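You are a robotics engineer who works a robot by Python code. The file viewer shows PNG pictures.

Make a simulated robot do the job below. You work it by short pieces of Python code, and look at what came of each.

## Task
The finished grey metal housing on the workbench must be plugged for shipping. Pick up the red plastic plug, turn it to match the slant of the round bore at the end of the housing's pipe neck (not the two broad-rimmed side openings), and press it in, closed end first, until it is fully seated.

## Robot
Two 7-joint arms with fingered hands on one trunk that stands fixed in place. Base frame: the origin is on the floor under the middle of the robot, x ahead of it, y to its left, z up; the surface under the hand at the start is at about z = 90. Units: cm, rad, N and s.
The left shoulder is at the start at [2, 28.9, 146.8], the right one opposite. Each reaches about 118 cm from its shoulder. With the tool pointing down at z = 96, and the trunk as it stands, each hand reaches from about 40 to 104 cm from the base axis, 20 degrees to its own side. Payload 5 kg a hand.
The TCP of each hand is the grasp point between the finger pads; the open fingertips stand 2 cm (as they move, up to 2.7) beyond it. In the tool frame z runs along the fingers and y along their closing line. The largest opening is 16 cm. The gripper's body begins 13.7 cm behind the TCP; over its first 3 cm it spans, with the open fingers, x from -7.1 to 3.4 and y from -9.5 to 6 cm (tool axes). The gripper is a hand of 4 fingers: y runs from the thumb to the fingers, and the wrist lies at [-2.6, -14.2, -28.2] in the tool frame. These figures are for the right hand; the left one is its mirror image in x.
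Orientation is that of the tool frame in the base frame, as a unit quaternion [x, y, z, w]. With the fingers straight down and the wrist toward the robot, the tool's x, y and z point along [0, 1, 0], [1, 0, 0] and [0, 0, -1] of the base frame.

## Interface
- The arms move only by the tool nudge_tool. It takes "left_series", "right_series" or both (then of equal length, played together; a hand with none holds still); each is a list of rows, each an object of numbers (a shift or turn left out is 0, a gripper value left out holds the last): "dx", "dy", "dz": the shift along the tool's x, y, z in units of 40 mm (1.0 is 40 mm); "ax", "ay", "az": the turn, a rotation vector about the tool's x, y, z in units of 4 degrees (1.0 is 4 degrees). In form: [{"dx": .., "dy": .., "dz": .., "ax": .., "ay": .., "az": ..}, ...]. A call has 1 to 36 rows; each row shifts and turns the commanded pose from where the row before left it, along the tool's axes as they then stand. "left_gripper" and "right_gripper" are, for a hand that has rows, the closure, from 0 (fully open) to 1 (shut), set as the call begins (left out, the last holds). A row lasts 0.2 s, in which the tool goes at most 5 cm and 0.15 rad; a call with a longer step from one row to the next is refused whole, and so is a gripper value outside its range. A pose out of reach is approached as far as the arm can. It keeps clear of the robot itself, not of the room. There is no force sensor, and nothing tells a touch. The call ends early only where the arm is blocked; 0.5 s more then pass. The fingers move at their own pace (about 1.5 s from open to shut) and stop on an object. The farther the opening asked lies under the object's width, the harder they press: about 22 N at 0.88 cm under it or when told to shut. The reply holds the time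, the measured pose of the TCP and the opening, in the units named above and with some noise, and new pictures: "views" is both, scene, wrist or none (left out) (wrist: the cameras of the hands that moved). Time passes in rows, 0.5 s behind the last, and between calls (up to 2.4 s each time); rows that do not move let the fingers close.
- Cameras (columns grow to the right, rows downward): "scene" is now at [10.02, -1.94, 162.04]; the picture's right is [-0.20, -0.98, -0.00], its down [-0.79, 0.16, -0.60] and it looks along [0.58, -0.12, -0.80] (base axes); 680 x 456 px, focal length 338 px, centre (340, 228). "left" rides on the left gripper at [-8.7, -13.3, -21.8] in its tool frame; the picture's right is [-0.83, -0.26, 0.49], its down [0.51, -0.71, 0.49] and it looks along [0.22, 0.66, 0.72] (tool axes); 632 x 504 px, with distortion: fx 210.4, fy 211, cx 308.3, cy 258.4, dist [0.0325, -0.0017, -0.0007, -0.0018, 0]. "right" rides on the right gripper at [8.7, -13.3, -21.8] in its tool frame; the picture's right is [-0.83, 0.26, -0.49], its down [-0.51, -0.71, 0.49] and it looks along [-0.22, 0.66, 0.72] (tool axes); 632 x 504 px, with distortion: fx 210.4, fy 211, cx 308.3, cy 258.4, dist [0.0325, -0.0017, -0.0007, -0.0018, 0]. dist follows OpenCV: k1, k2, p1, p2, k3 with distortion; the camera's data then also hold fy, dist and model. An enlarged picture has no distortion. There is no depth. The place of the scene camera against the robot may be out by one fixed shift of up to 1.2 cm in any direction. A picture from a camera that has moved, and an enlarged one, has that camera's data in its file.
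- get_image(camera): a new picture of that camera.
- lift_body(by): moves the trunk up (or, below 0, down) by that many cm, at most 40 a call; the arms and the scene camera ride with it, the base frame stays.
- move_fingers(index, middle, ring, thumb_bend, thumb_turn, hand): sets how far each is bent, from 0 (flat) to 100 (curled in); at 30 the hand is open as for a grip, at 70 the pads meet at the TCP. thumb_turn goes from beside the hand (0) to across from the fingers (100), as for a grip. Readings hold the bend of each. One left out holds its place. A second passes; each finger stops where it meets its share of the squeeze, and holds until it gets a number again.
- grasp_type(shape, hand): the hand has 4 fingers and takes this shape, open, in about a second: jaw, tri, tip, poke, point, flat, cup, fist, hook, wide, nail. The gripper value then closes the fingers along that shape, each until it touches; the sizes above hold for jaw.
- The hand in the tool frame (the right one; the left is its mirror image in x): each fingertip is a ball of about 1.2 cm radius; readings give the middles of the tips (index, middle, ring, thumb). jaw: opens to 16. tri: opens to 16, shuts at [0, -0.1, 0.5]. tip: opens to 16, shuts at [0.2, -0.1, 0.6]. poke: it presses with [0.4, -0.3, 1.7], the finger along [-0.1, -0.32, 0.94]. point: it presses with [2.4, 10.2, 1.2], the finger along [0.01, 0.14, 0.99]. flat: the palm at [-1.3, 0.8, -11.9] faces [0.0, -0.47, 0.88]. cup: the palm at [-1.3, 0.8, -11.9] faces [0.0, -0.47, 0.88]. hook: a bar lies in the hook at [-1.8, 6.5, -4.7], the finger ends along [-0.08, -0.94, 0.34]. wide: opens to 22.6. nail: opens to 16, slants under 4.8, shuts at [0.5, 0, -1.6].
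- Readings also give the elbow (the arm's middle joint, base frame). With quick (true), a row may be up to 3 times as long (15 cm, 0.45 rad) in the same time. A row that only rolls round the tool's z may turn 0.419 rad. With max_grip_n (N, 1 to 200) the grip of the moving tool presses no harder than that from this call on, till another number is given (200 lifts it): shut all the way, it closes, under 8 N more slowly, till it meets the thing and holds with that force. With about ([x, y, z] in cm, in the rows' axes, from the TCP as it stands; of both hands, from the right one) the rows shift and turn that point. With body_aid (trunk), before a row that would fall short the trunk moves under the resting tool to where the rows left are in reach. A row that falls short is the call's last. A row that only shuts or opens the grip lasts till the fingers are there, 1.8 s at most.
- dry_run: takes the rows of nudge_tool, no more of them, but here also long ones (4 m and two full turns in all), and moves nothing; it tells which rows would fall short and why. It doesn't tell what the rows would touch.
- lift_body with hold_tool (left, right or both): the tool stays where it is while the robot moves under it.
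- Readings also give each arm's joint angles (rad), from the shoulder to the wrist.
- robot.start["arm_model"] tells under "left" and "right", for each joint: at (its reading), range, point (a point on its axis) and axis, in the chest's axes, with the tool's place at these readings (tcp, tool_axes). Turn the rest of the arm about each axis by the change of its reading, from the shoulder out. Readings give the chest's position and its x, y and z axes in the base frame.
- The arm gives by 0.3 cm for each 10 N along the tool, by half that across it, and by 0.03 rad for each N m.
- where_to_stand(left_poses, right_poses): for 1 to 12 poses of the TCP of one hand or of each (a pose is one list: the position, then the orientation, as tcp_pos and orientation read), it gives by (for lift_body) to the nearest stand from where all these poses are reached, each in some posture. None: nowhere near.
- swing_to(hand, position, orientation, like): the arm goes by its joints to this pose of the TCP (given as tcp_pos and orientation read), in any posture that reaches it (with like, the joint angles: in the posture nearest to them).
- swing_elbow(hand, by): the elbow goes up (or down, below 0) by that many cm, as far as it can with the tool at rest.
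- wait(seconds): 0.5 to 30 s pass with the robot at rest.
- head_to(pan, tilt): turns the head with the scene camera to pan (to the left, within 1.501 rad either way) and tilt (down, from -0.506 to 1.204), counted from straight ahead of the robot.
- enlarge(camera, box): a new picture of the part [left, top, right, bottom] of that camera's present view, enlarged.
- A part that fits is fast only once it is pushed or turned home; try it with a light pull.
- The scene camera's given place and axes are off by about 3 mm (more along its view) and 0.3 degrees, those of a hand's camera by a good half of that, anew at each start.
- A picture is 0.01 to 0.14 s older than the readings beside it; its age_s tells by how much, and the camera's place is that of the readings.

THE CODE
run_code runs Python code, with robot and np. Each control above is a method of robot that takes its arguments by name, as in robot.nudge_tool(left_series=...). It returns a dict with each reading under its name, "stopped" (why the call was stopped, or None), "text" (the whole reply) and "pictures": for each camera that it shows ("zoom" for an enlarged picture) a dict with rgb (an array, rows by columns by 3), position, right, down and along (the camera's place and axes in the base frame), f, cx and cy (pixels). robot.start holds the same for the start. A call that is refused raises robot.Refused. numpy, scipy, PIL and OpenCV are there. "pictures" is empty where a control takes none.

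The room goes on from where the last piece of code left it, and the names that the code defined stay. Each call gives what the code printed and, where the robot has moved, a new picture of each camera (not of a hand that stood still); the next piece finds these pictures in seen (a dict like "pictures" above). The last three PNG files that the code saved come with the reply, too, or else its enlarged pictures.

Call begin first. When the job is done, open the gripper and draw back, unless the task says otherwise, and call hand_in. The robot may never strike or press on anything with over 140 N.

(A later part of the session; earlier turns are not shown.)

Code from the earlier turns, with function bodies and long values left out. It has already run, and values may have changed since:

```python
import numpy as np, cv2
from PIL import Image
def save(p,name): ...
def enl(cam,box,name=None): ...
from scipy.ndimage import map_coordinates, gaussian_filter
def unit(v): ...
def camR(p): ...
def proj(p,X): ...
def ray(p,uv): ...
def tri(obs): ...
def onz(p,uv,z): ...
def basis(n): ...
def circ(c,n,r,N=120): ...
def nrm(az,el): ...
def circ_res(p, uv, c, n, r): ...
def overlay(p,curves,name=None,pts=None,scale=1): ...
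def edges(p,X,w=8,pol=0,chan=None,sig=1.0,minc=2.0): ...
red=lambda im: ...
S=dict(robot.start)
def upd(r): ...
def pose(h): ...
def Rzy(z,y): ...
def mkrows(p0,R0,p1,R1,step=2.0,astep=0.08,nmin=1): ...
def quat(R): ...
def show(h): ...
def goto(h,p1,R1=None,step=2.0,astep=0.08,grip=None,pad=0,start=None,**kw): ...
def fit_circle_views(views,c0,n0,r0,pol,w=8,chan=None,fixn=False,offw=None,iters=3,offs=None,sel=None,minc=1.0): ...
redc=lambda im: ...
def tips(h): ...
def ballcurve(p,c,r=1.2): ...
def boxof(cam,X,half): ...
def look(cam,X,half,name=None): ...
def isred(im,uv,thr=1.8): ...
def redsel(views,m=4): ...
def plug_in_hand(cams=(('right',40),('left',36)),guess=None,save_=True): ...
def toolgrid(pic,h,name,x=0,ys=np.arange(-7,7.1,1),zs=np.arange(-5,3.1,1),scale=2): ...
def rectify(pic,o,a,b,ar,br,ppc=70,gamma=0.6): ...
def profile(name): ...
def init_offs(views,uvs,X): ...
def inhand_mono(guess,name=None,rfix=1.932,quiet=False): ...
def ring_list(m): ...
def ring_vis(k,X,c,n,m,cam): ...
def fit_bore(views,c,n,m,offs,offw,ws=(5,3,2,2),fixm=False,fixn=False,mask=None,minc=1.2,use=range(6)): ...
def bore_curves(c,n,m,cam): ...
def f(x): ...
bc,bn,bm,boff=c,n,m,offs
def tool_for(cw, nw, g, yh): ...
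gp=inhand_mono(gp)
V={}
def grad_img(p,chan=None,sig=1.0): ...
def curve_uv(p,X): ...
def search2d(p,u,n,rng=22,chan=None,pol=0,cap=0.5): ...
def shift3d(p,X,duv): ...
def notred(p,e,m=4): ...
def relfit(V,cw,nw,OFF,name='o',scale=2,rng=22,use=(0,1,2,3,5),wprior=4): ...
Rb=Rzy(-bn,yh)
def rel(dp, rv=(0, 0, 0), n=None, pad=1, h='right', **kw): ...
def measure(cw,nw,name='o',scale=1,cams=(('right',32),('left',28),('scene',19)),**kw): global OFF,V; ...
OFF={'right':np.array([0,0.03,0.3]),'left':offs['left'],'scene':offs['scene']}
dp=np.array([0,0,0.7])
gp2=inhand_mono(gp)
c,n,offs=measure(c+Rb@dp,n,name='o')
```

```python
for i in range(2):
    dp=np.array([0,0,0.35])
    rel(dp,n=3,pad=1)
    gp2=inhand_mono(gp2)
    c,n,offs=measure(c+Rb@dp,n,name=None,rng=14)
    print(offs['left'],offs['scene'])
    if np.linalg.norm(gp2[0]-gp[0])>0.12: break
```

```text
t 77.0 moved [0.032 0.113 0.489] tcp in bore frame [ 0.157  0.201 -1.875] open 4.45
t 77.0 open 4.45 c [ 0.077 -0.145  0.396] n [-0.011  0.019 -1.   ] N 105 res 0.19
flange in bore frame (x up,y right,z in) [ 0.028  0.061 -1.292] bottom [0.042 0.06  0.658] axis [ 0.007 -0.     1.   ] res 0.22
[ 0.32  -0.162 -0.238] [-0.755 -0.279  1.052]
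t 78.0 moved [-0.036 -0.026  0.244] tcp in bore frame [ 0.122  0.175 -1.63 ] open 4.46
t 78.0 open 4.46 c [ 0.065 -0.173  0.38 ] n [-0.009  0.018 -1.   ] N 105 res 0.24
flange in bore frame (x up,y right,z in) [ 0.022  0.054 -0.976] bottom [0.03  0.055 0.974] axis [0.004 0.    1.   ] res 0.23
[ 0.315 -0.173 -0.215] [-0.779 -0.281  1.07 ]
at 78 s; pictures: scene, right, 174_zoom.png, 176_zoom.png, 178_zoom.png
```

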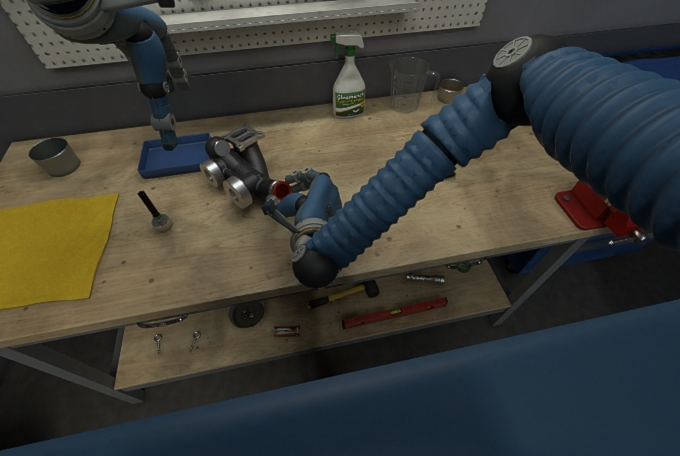

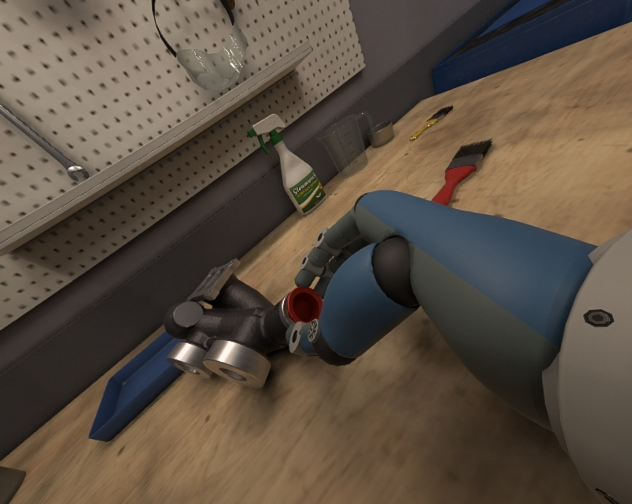

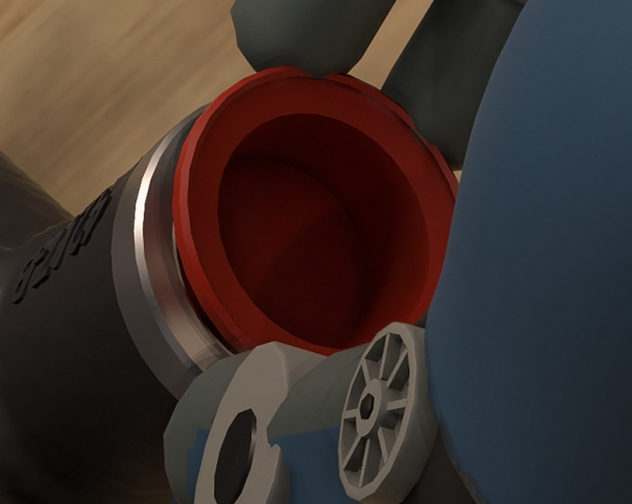

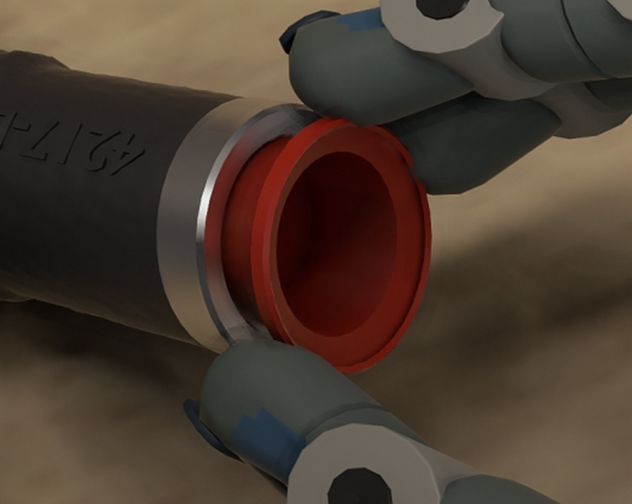

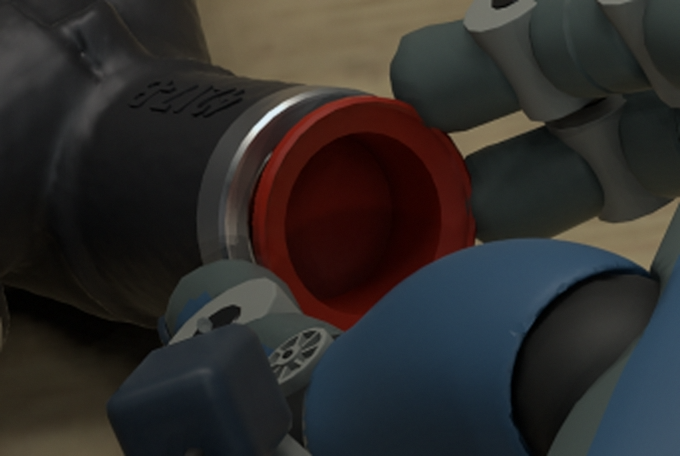

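```python
dp=np.array([0,-0.03,0.25])
rel(dp,n=3,pad=1)
gp2=inhand_mono(gp2)
c,n,offs=measure(c+Rb@dp,n,name=None,rng=14)
print(offs['left'],offs['scene'],S['right_fingertips'])
```

```text
t 78.8 moved [ 0.013 -0.018  0.023] tcp in bore frame [ 0.134  0.157 -1.607] open 4.5
t 78.8 open 4.5 c [ 0.103 -0.167  0.385] n [-0.023  0.017 -1.   ] N 106 res 0.20
flange in bore frame (x up,y right,z in) [-0.036 -0.006 -0.788] bottom [-0.001 -0.004  1.161] axis [0.018 0.001 1.   ] res 0.23
[ 0.303 -0.17  -0.184] [-0.763 -0.283  1.06 ] [[1.52, 3.27, 0.58], [-1.54, 3.25, 0.64], [-4.48, -0.89, -9.72], [0.12, -3.81, 0.51]]
at 79 s; pictures: scene, 183_zoom.png, 185_zoom.png, 187_zoom.png
```

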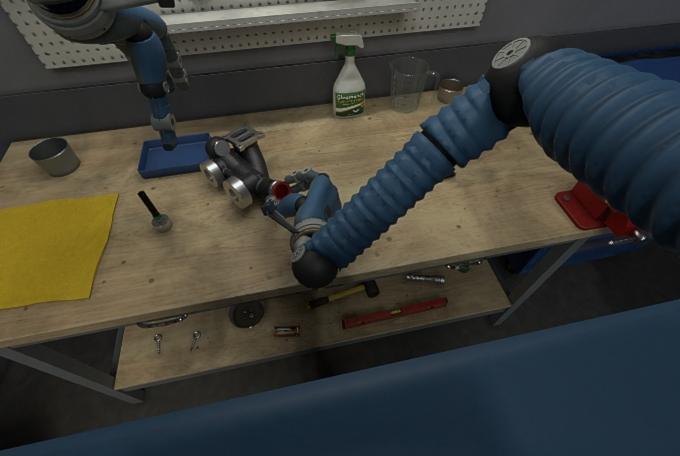

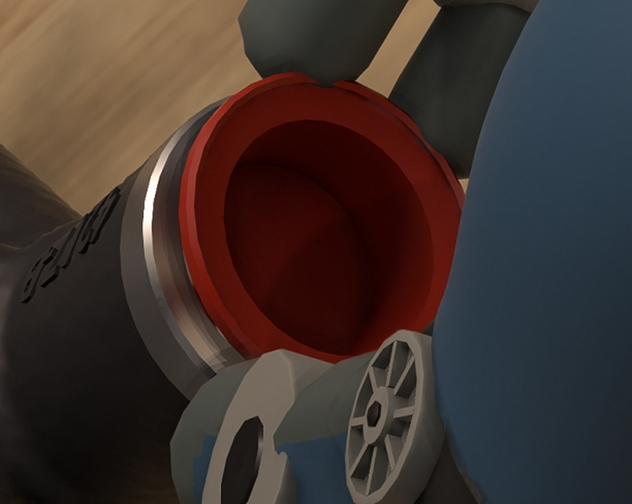

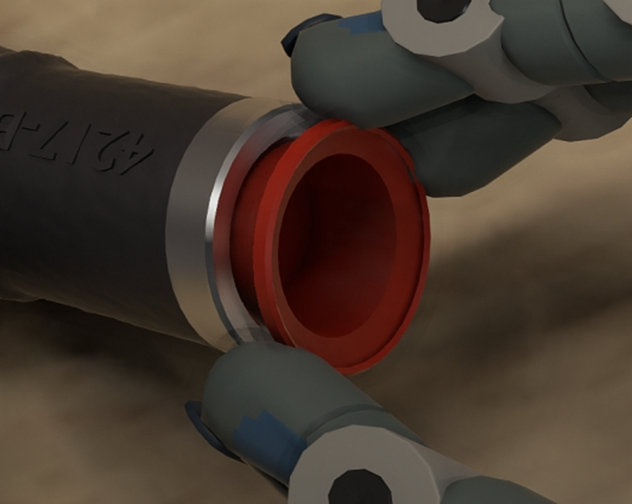

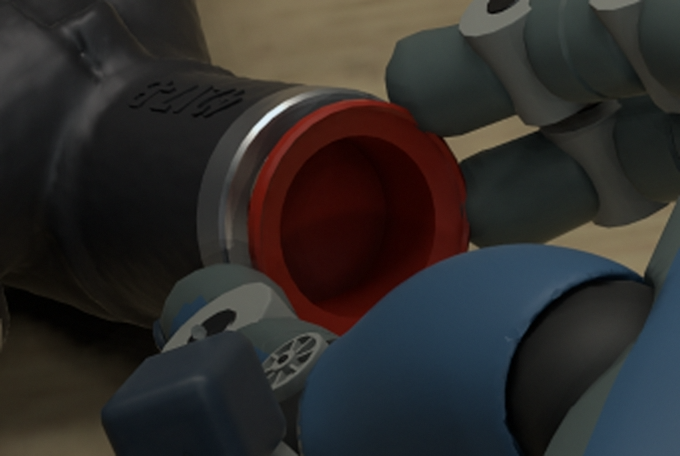

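```python
upd(robot.nudge_tool(right_series=[{}]*4,right_gripper=0.66));print(S['right_opening'])
upd(robot.nudge_tool(right_series=[{}]*3,right_gripper=0.56));print(S['right_opening'])
c,n,offs=measure(c,n,name=None,rng=14)
```

```text
5.37
6.69
flange in bore frame (x up,y right,z in) [ 0.367 -0.406 -1.133] bottom [ 0.23  -0.398  0.813] axis [-0.07   0.004  0.998] res 0.19
at 82 s; pictures: scene, right, 192_zoom.png, 194_zoom.png, 196_zoom.png
```

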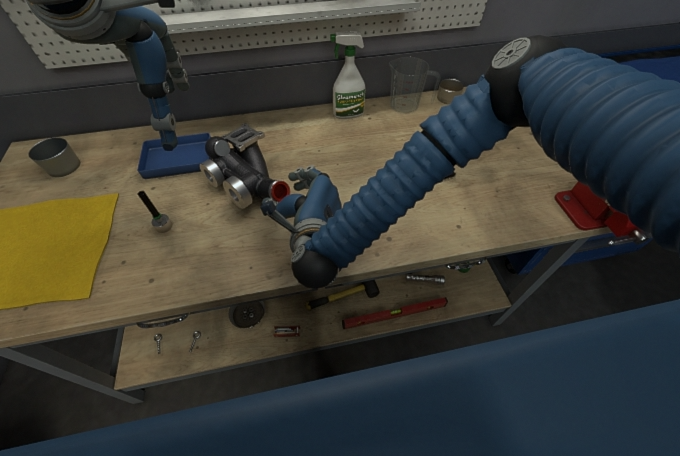

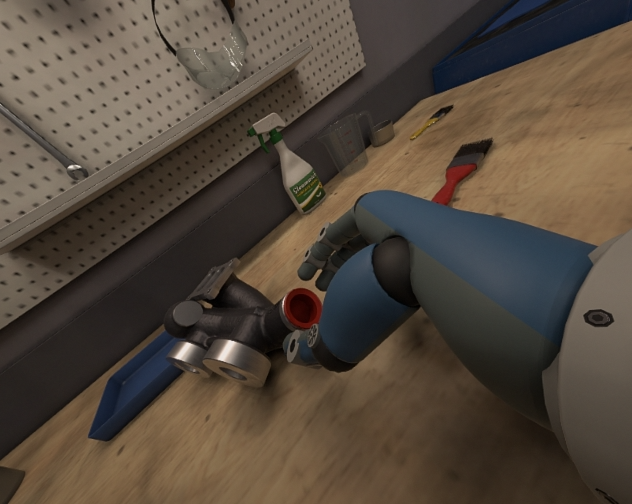

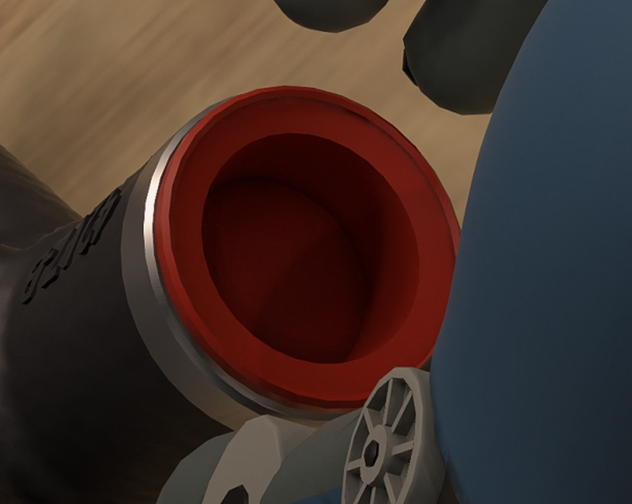

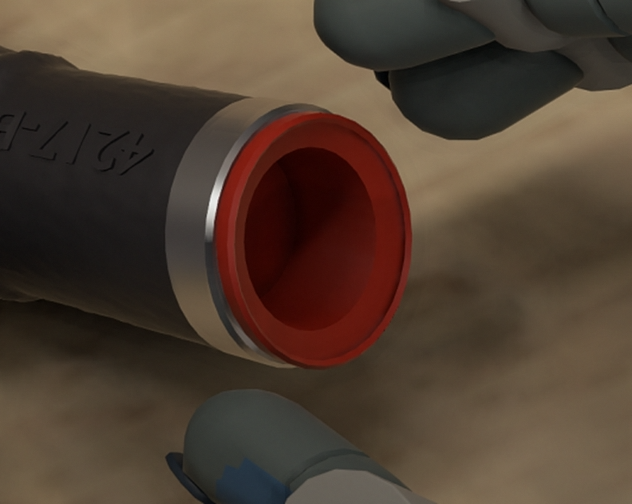

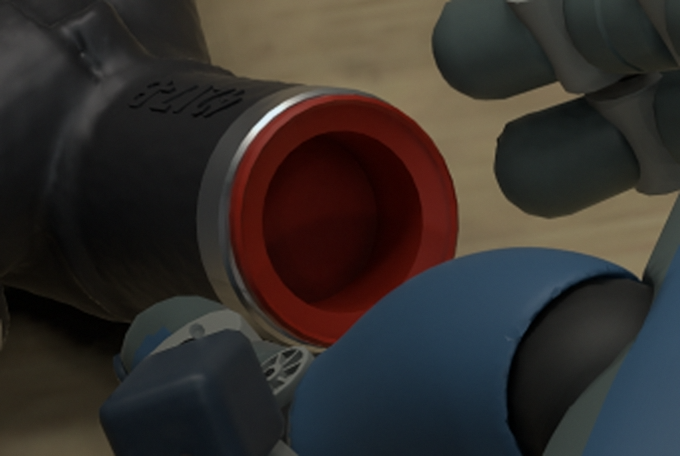

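```python
OFF={'right':offs['right'],'left':np.array([0.3,-0.17,-0.2]),'scene':np.array([-0.77,-0.28,1.06])}
c,n,offs=relfit(V,bc+bn*0.35,bn,OFF,name='o',scale=2,rng=14,use=(1,3,5))
rel([0,0,-7],n=9)
r=upd(robot.grasp_type(shape='poke',hand='right'));print(r['right_fingertips'],r['right_bend'],r['right_opening'])
```

```text
flange in bore frame (x up,y right,z in) [ 0.014  0.019 -0.164] bottom [-0.026  0.042  1.785] axis [-0.021  0.011  1.   ] res 0.32
t 84.0 moved [-0.102  0.2   -6.792] tcp in bore frame [ 0.055  0.377 -8.4  ] open 6.69
[[0.37, 0.76, 0.73], [-1.59, -0.63, -7.12], [-4.53, -1.12, -7.77], [1.82, -0.29, -5.64]] [68.0, 92.0, 92.0, 100.0, 93.0] 0.0
at 86 s; pictures: scene, right, o_right.png, o_left.png, o_scene.png
```

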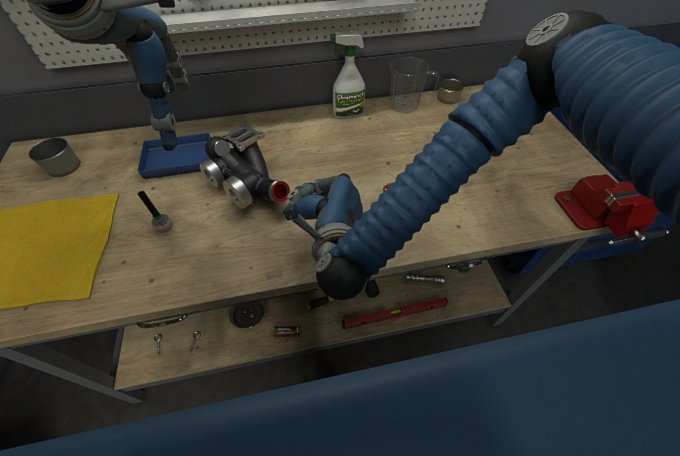

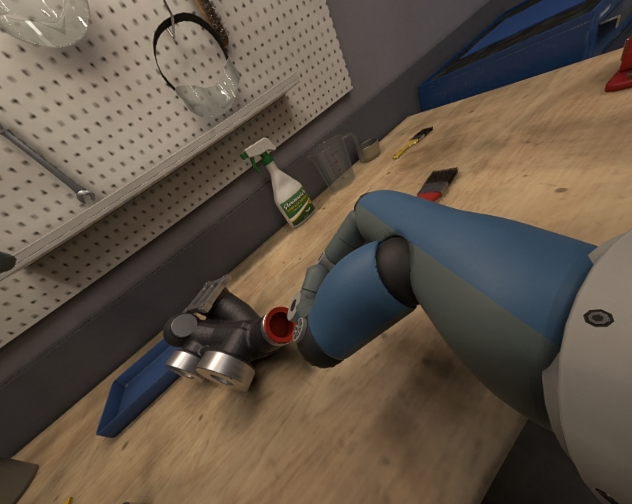

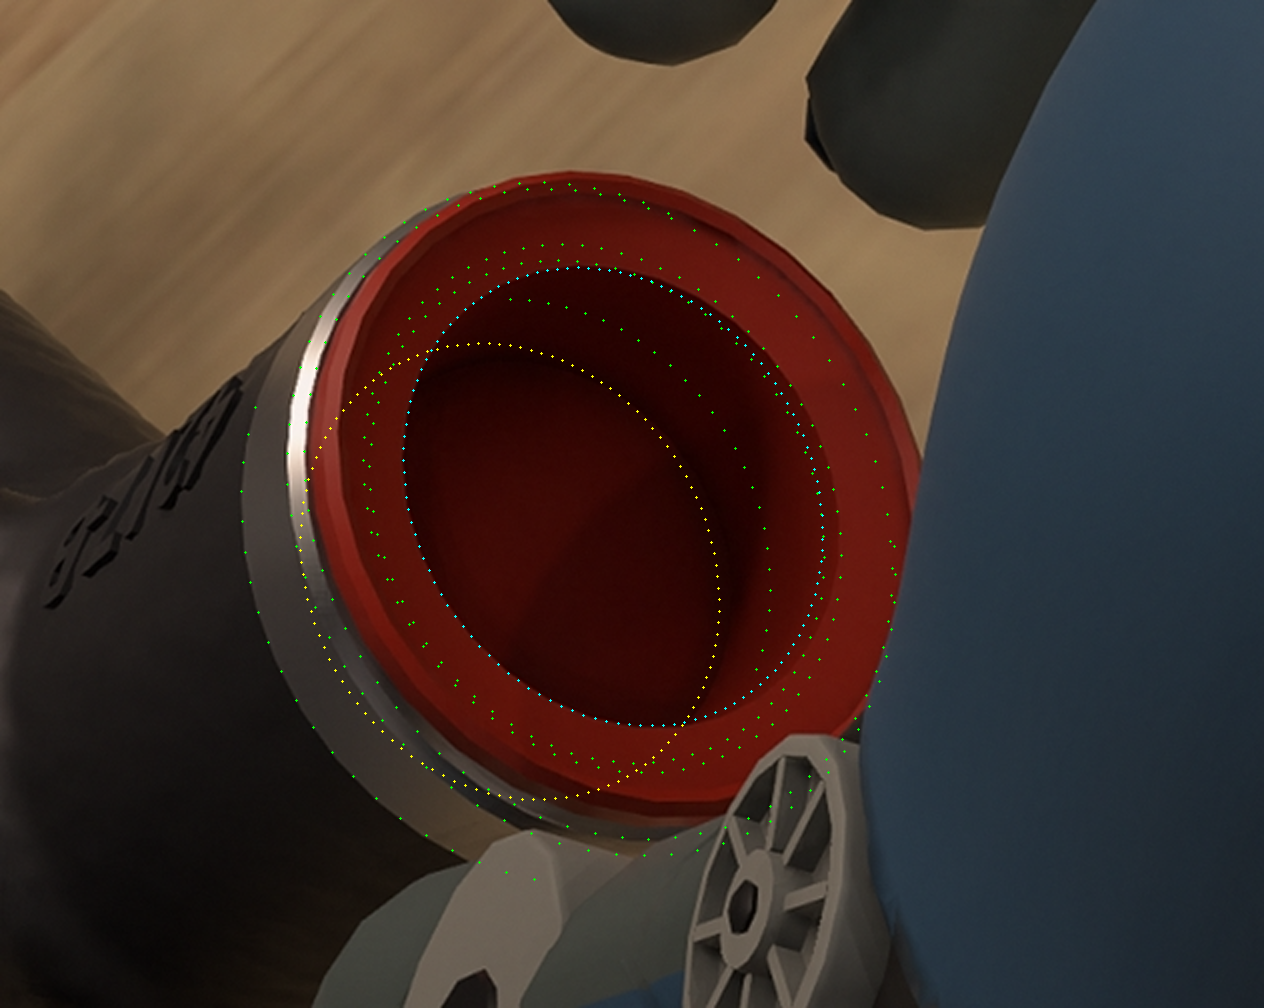

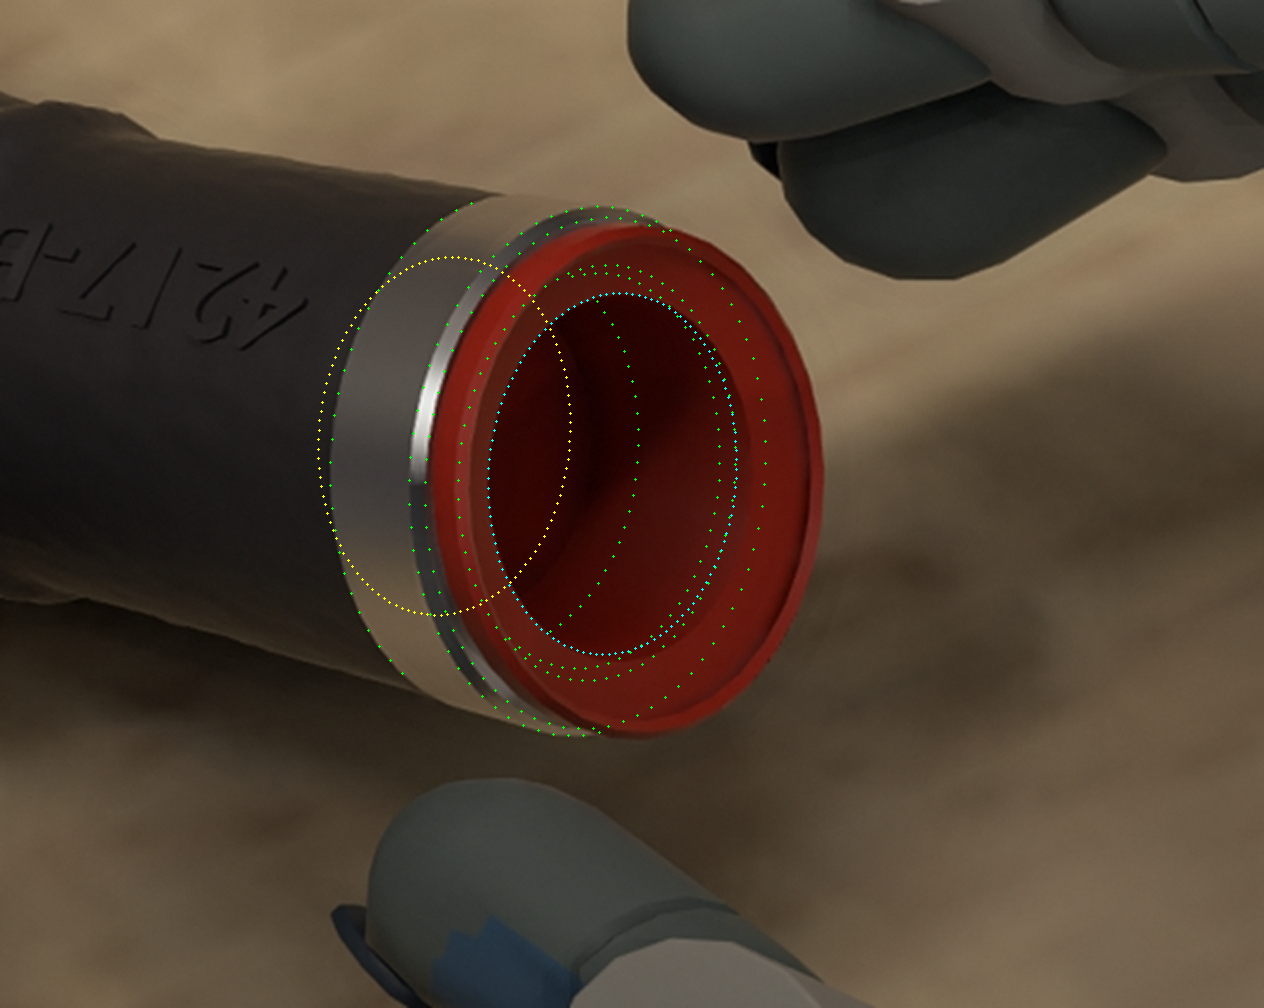

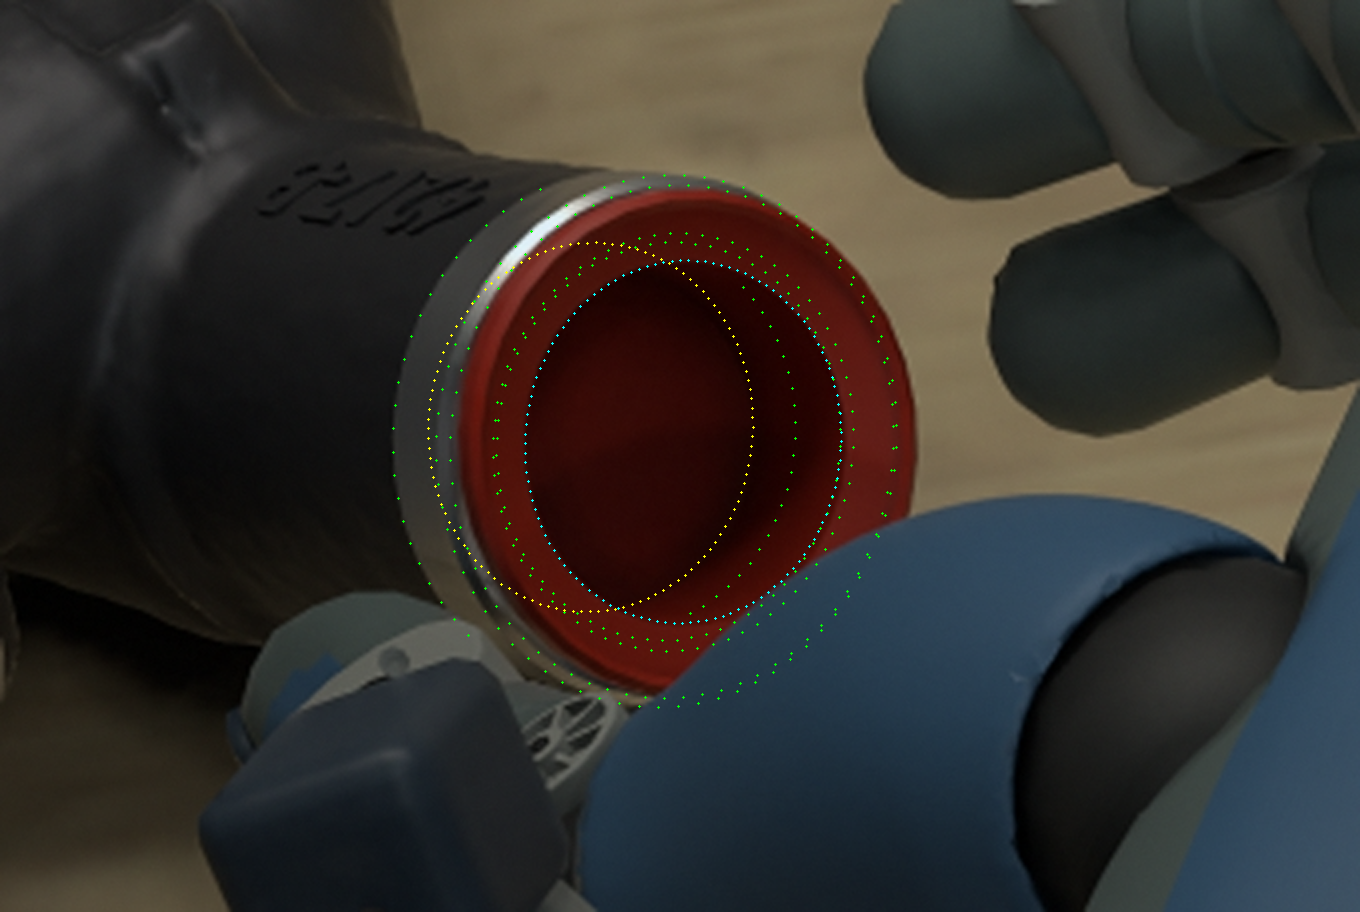

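```python
def plugfit(name='o',guess=None,scale=2,cams=(('right',24),('left',22),('scene',16))):
    global V
    c0,n0=guess if guess is not None else (bc+bn*0.25,bn)
    V={cam:look(cam,bc,half) for cam,half in cams}
    for it in range(2):
        c0,n0,o=relfit(V,c0,n0,OFF,name if it else None,scale,rng=20,use=(1,3,5))
    return c0,n0,o
n0=unit(-Rb@[-0.07,0.004,1])
c,n,offs=plugfit(guess=(bc+bn*0.27,n0),scale=1,cams=(('left',22),('scene',16)))
p,R=pose('right')
pic=look('left',p+R@[0,1,0],56)
im=rectify(pic,p+R@[0.4,0,0],R[:,1],R[:,2],(-6,9),(-7,4),70);Image.fromarray(im).save('g.png')
```

```text
flange in bore frame (x up,y right,z in) [ 0.018 -0.007 -0.245] bottom [-0.126  0.01   1.7  ] axis [-0.074  0.009  0.997] res 0.25
flange in bore frame (x up,y right,z in) [ 0.018 -0.007 -0.245] bottom [-0.126  0.01   1.7  ] axis [-0.074  0.009  0.997] res 0.25
at 86 s; pictures: o_left.png, o_scene.png, g.png
```

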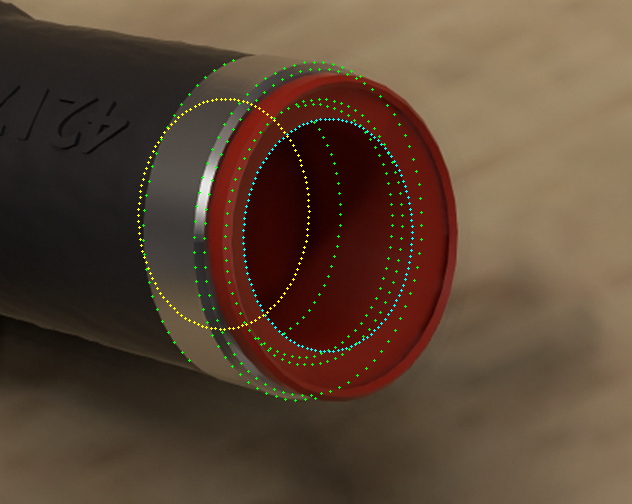

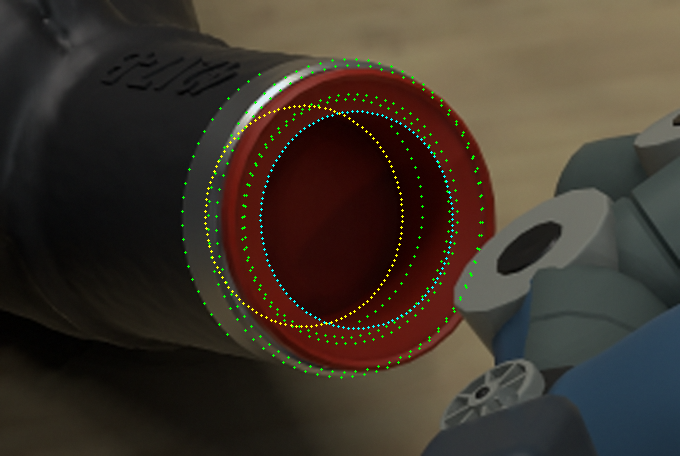

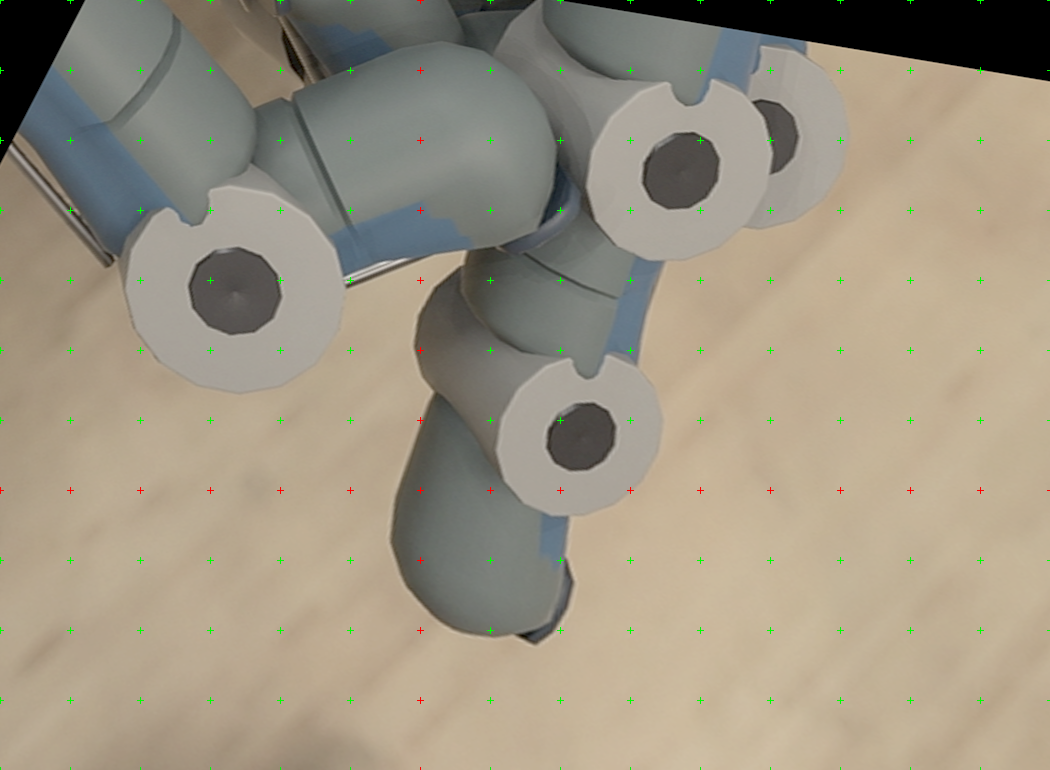

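```python
p,R=pose('right'); cur=Rb.T@(p-bc); print(cur, Rb.T@R)
rel(np.array([-0.34,-1.11,-3.2])-cur,n=8,pad=2)
bias=np.array([-0.18,0.05,0.3])
def tipb(): return Rb.T@(tips('right')[0]-bc)+bias
print('tip',tipb())
V={cam:look(cam,bc+bn*1.2,half) for cam,half in (('left',28),('scene',20),('right',30))}
for k in V: overlay(V[k],[ballcurve(V[k],bc+Rb@tipb()+OFF[k],1.15),circ(bc+OFF[k]+.25*bn,bn,1.93)],'o_%s.png'%k)
```

```text
[ 0.277  0.367 -8.371] [[ 1.     0.003 -0.008]
 [-0.003  1.     0.015]
 [ 0.008 -0.015  1.   ]]
t 87.8 moved [-0.667 -1.857  5.141] tcp in bore frame [-0.39 -1.49 -3.23] open 0.0
tip [ 0.028 -1.243 -2.44 ]
at 88 s; pictures: scene, right, o_left.png, o_scene.png, o_right.png
```

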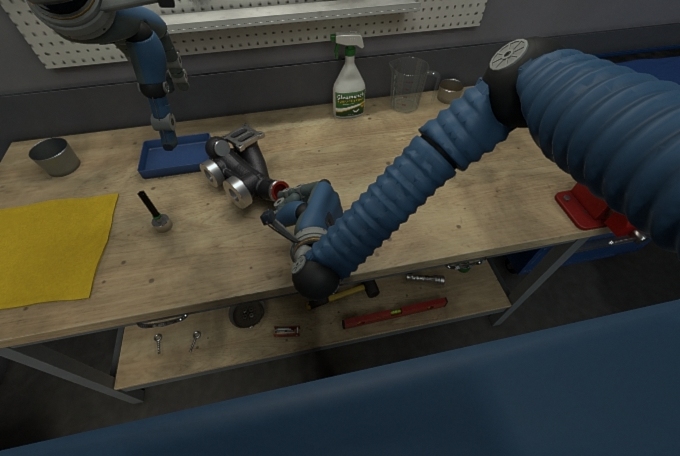

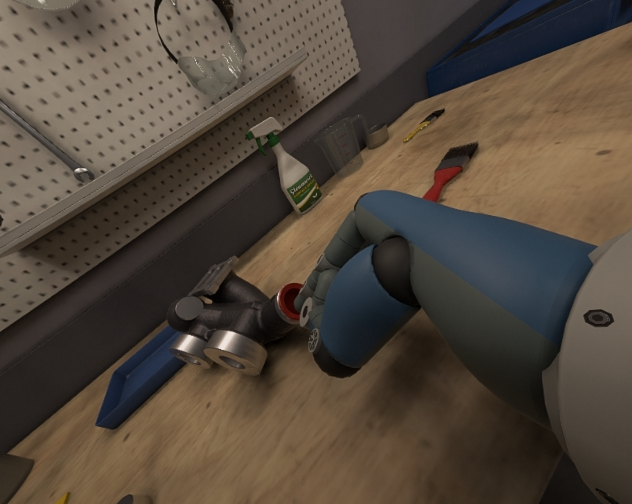

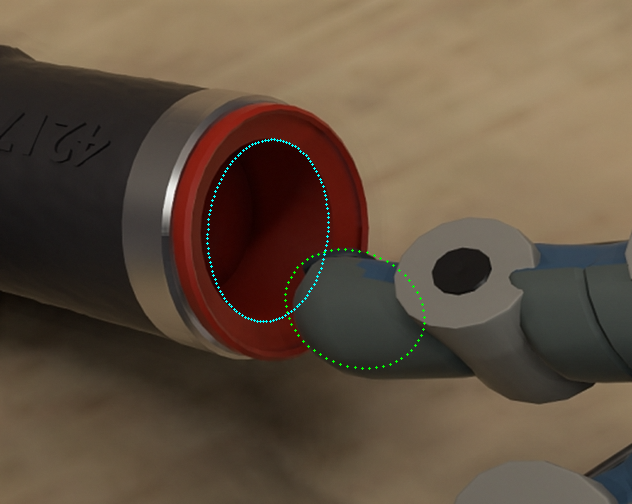

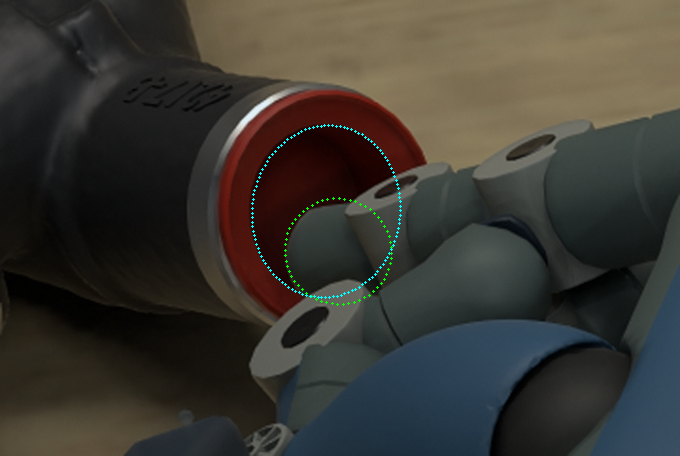

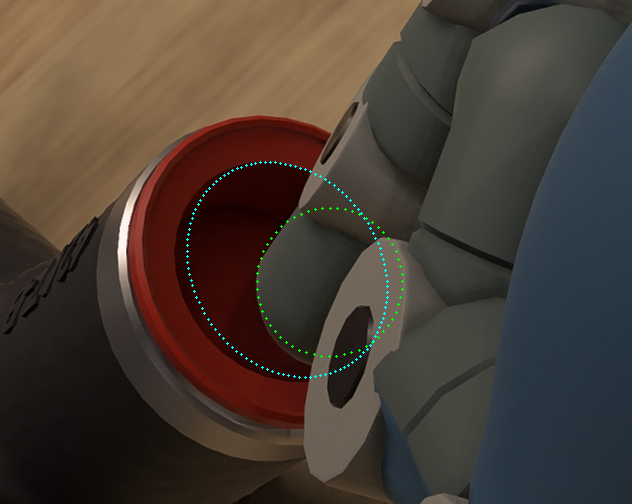

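```python
print(S['right_fingertips'])
rel([-0.15,1.05,0],n=3,pad=1)
rel([0,0,0.9],n=3,pad=1)
print('tip',tipb(),S['right_fingertips'][0])
V={cam:look(cam,bc+bn*1.0,half) for cam,half in (('left',28),('scene',20),('right',30))}
for k in V: overlay(V[k],[ballcurve(V[k],bc+Rb@tipb()+OFF[k],1.15),circ(bc+OFF[k]+.25*bn,bn,1.93)],'o_%s.png'%k)
```

```text
[[0.6, 0.19, 0.49], [-1.59, -0.56, -7.37], [-4.54, -1.12, -8.54], [0.94, -0.49, -6.53]]
t 88.8 moved [-0.237  1.351 -0.015] tcp in bore frame [-0.627 -0.14  -3.245] open 0.0
t 89.8 moved [ 0.173 -0.19   0.805] tcp in bore frame [-0.454 -0.329 -2.439] open 0.0
tip [-0.036 -0.081 -1.65 ] [0.6, 0.19, 0.49]
at 90 s; pictures: scene, right, o_left.png, o_scene.png, o_right.png
```

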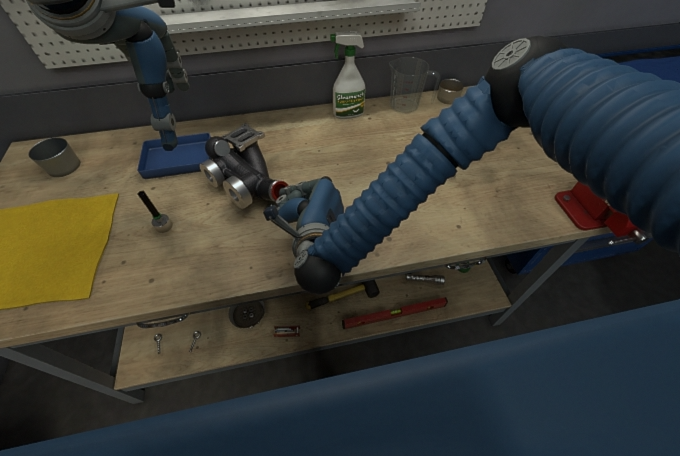

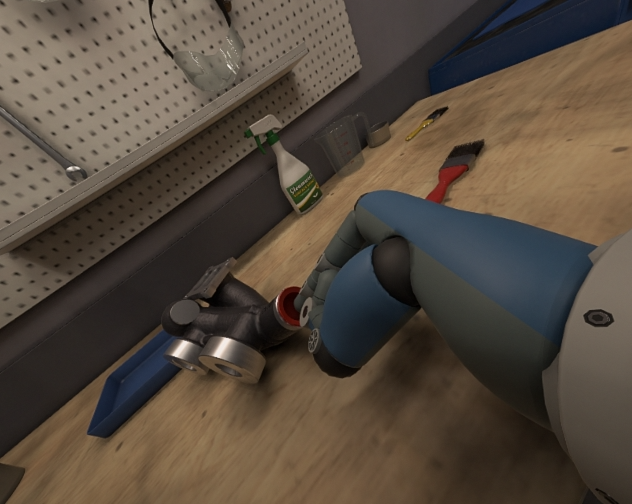

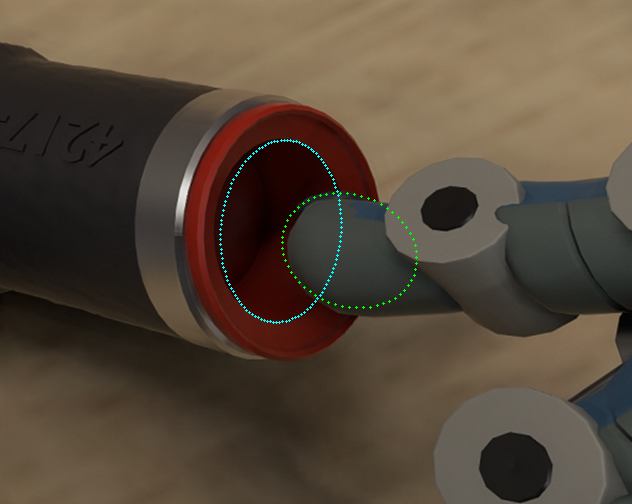

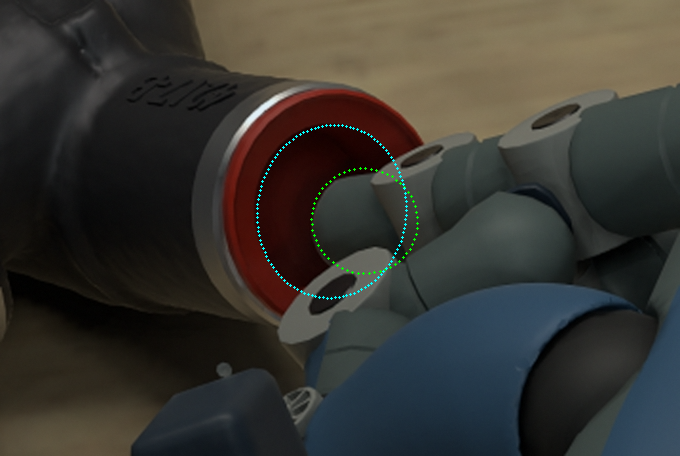

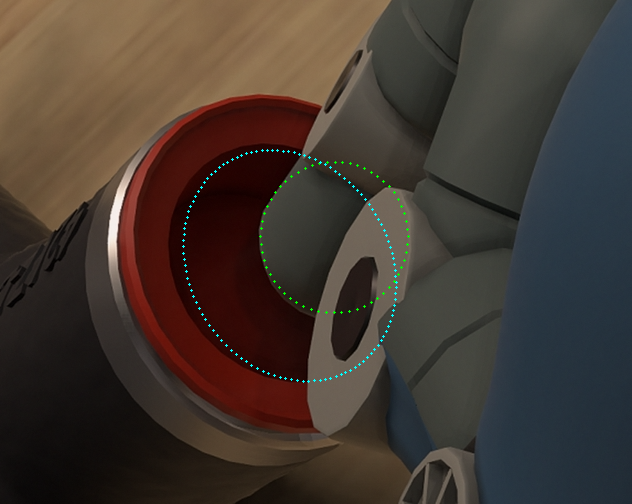

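```python
LB=[404,284,476,342]
ref=enl('left',LB)
def hshift(pic):
    a=cv2.cvtColor(ref['rgb'].astype(np.uint8),cv2.COLOR_RGB2GRAY).astype(np.float32);b=cv2.cvtColor(pic['rgb'].astype(np.uint8),cv2.COLOR_RGB2GRAY).astype(np.float32)
    t=a[100:260,30:215]; r=cv2.matchTemplate(b,t,cv2.TM_CCOEFF_NORMED); _,mx,_,l=cv2.minMaxLoc(r); return (l[0]-30,l[1]-100,round(mx,2))
frames=[ref['rgb']]
cmd=0
def step(dz,dxy=(0,0),n=3):
    global cmd,c,n_
    rel([dxy[0],dxy[1],dz],n=n,pad=1);cmd+=dz
    pic=enl('left',LB);frames.append(pic['rgb'])
    print('  cmd %.2f'%cmd,'tip',tipb(),S['right_fingertips'][0],'housing px',hshift(pic))
    return pic
def strip(fr,name,cols=2):
    fr=[f[60:420,60:560] for f in fr]
    while len(fr)%cols: fr.append(np.zeros_like(fr[0]))
    Image.fromarray(np.vstack([np.hstack(fr[i:i+cols]) for i in range(0,len(fr),cols)]).astype(np.uint8)).save(name)
step(1.2,(-0.1,-0.1),n=5);step(0.45);step(0.4)
strip(frames[-4:],'strip.png')
```

```text
t 91.2 moved [-0.205 -0.056  1.403] tcp in bore frame [-0.658 -0.386 -1.037] open 0.0
  cmd 1.20 tip [-0.241 -0.137 -0.248] [0.6, 0.19, 0.49] housing px (0, 0, 0.99)
t 92.0 moved [0.082 0.213 0.272] tcp in bore frame [-0.576 -0.173 -0.765] open 0.0
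  cmd 1.65 tip [-0.158  0.076  0.024] [0.6, 0.19, 0.49] housing px (0, 0, 1.0)
t 93.1 moved [-0.078 -0.252  0.25 ] tcp in bore frame [-0.654 -0.425 -0.515] open 0.0
  cmd 2.05 tip [-0.287 -0.256  0.276] [0.55, 0.11, 0.49] housing px (-1, 0, 1.0)
at 93 s; pictures: scene, right, strip.png
```

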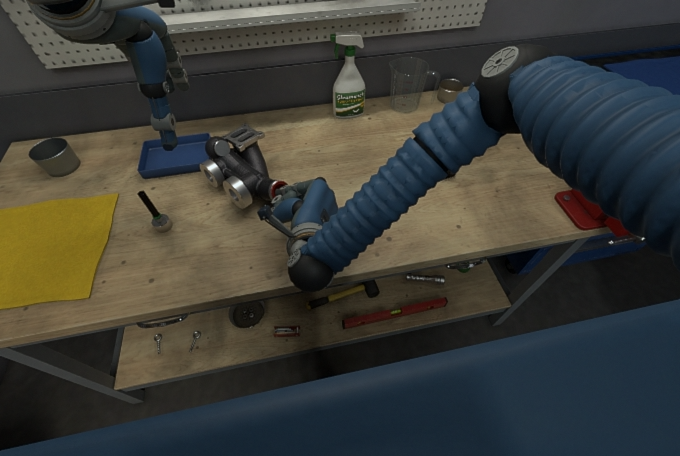

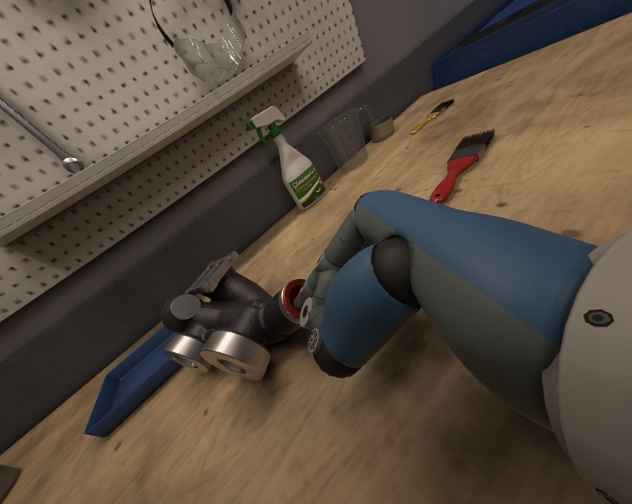

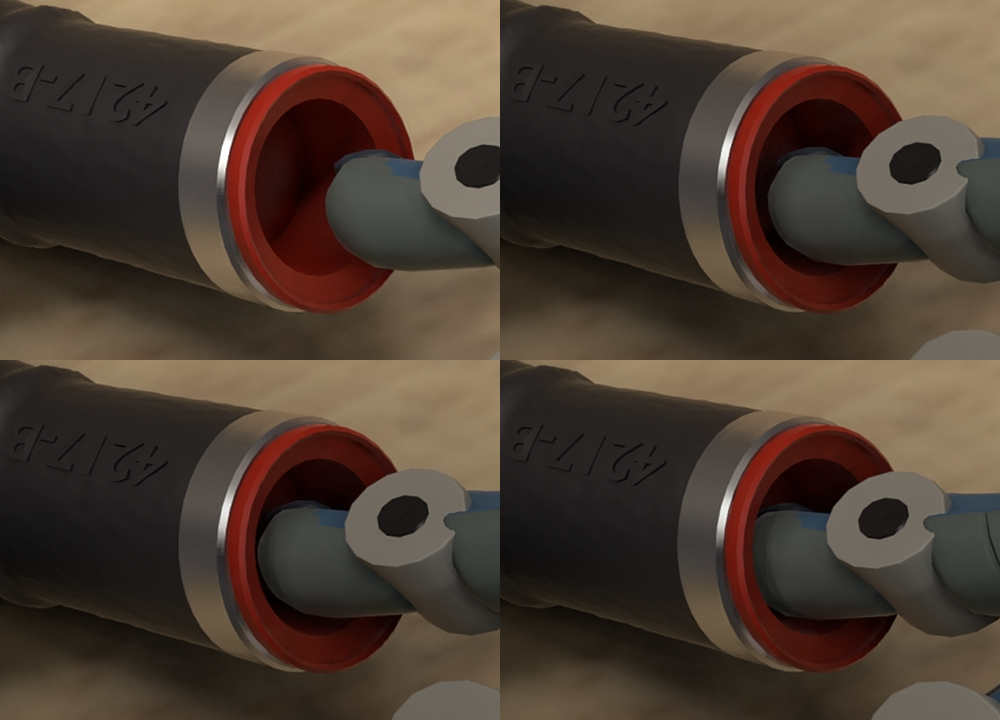

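```python
def plug_outline(pic):
    im=pic['rgb'].astype(float); m=(im[...,0]+2)/(im[...,1]+2)>2.3
    out=[]
    for row in (150,240,340,355):
        xs=np.nonzero(m[row])[0]; out.append((int(xs.min()),int(xs.max())) if len(xs) else None)
    return out
print(plug_outline(ref))
for i in range(3):
    pic=step(0.3); print('  ',plug_outline(pic))
    h=hshift(pic)
    if abs(h[0])>8 or abs(h[1])>8: break
strip(frames[-4:],'strip.png')
```

```text
[(322, 439), (287, 391), (322, 444), (338, 429)]
t 94.0 moved [-0.044  0.278  0.271] tcp in bore frame [-0.698 -0.147 -0.244] open 0.0
  cmd 2.35 tip [-0.391 -0.006  0.596] [0.49, 0.08, 0.54] housing px (-2, 0, 0.99)
   [(318, 431), (284, 309), (316, 430), (334, 414)]
t 95.0 moved [ 0.012 -0.008  0.   ] tcp in bore frame [-0.687 -0.155 -0.244] open 0.0
  cmd 2.65 tip [-0.375 -0.014  0.593] [0.49, 0.08, 0.54] housing px (-3, -1, 0.99)
   [(317, 427), (283, 306), (315, 424), (332, 407)]
t 96.4 moved [0.007 0.169 0.136] tcp in bore frame [-0.68   0.015 -0.108] open 0.0
  cmd 2.95 tip [-0.288 -0.006  0.632] [0.57, -0.08, 0.44] housing px (-5, 1, 0.99)
   [(317, 424), (282, 304), (309, 421), (327, 405)]
at 96 s; pictures: scene, right, strip.png
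```

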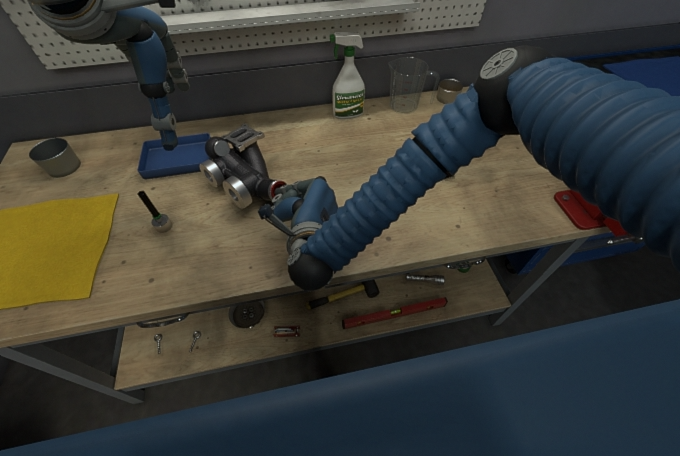

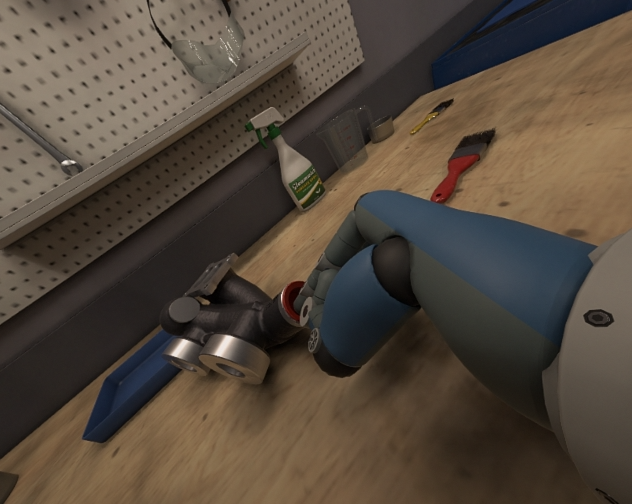

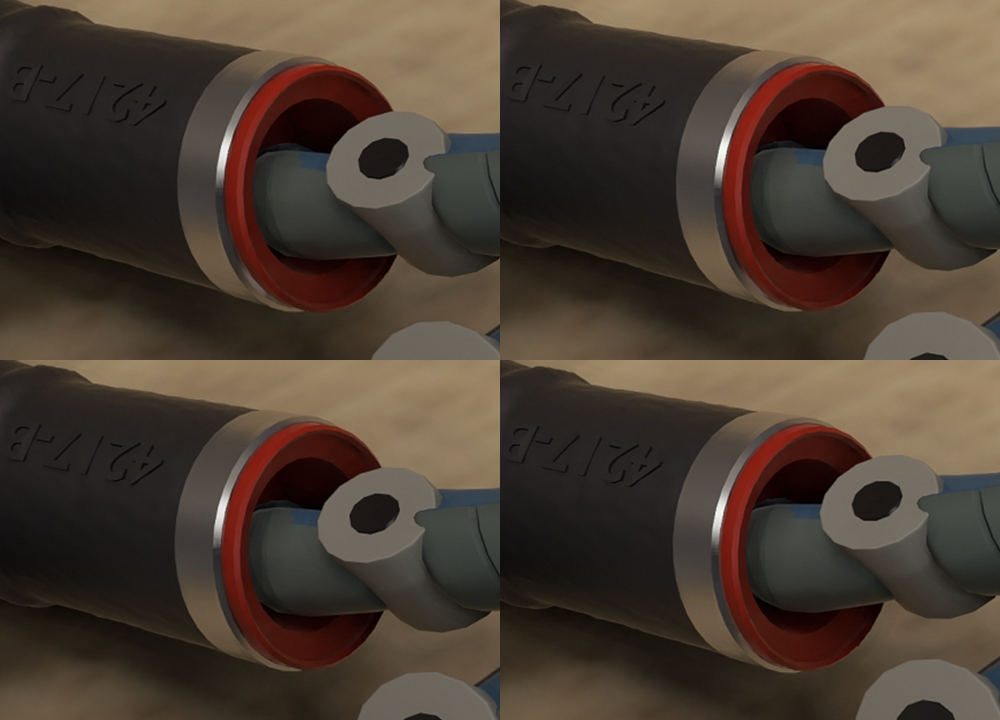

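```python
def shift_of(a,b,box,m=25):
    x0,y0,x1,y1=box
    A=gaussian_filter(a['rgb'].astype(np.float32).mean(2),1.5);Bm=gaussian_filter(b['rgb'].astype(np.float32).mean(2),1.5)
    X0,Y0=max(0,x0-m),max(0,y0-m)
    r=cv2.matchTemplate(Bm[Y0:y1+m,X0:x1+m],A[y0:y1,x0:x1],cv2.TM_CCOEFF_NORMED);_,mx,_,l=cv2.minMaxLoc(r);return (l[0]+X0-x0,l[1]+Y0-y0,round(mx,3))
pic=enl('left',LB)
print('wood',shift_of(ref,pic,(250,25,600,95)),'housing',shift_of(ref,pic,(30,100,270,260)))
print(S['chest position'],S['left_tcp_pos'])
c,n,offs=plugfit(guess=(bc+bn*0.1,bn),scale=2,cams=(('left',22),('scene',16),('right',24)))
```

```text
wood (-5, 1, 0.988) housing (-5, 1, 0.999)
[0.87, -0.12, 146.85] [72.62, 17.96, 123.06]
flange in bore frame (x up,y right,z in) [ 0.018 -0.005 -0.053] bottom [0.004 0.008 1.897] axis [-0.007  0.007  1.   ] res 0.24
flange in bore frame (x up,y right,z in) [ 0.018 -0.005 -0.053] bottom [0.005 0.008 1.897] axis [-0.007  0.007  1.   ] res 0.25
at 96 s; pictures: o_left.png, o_scene.png, o_right.png
```

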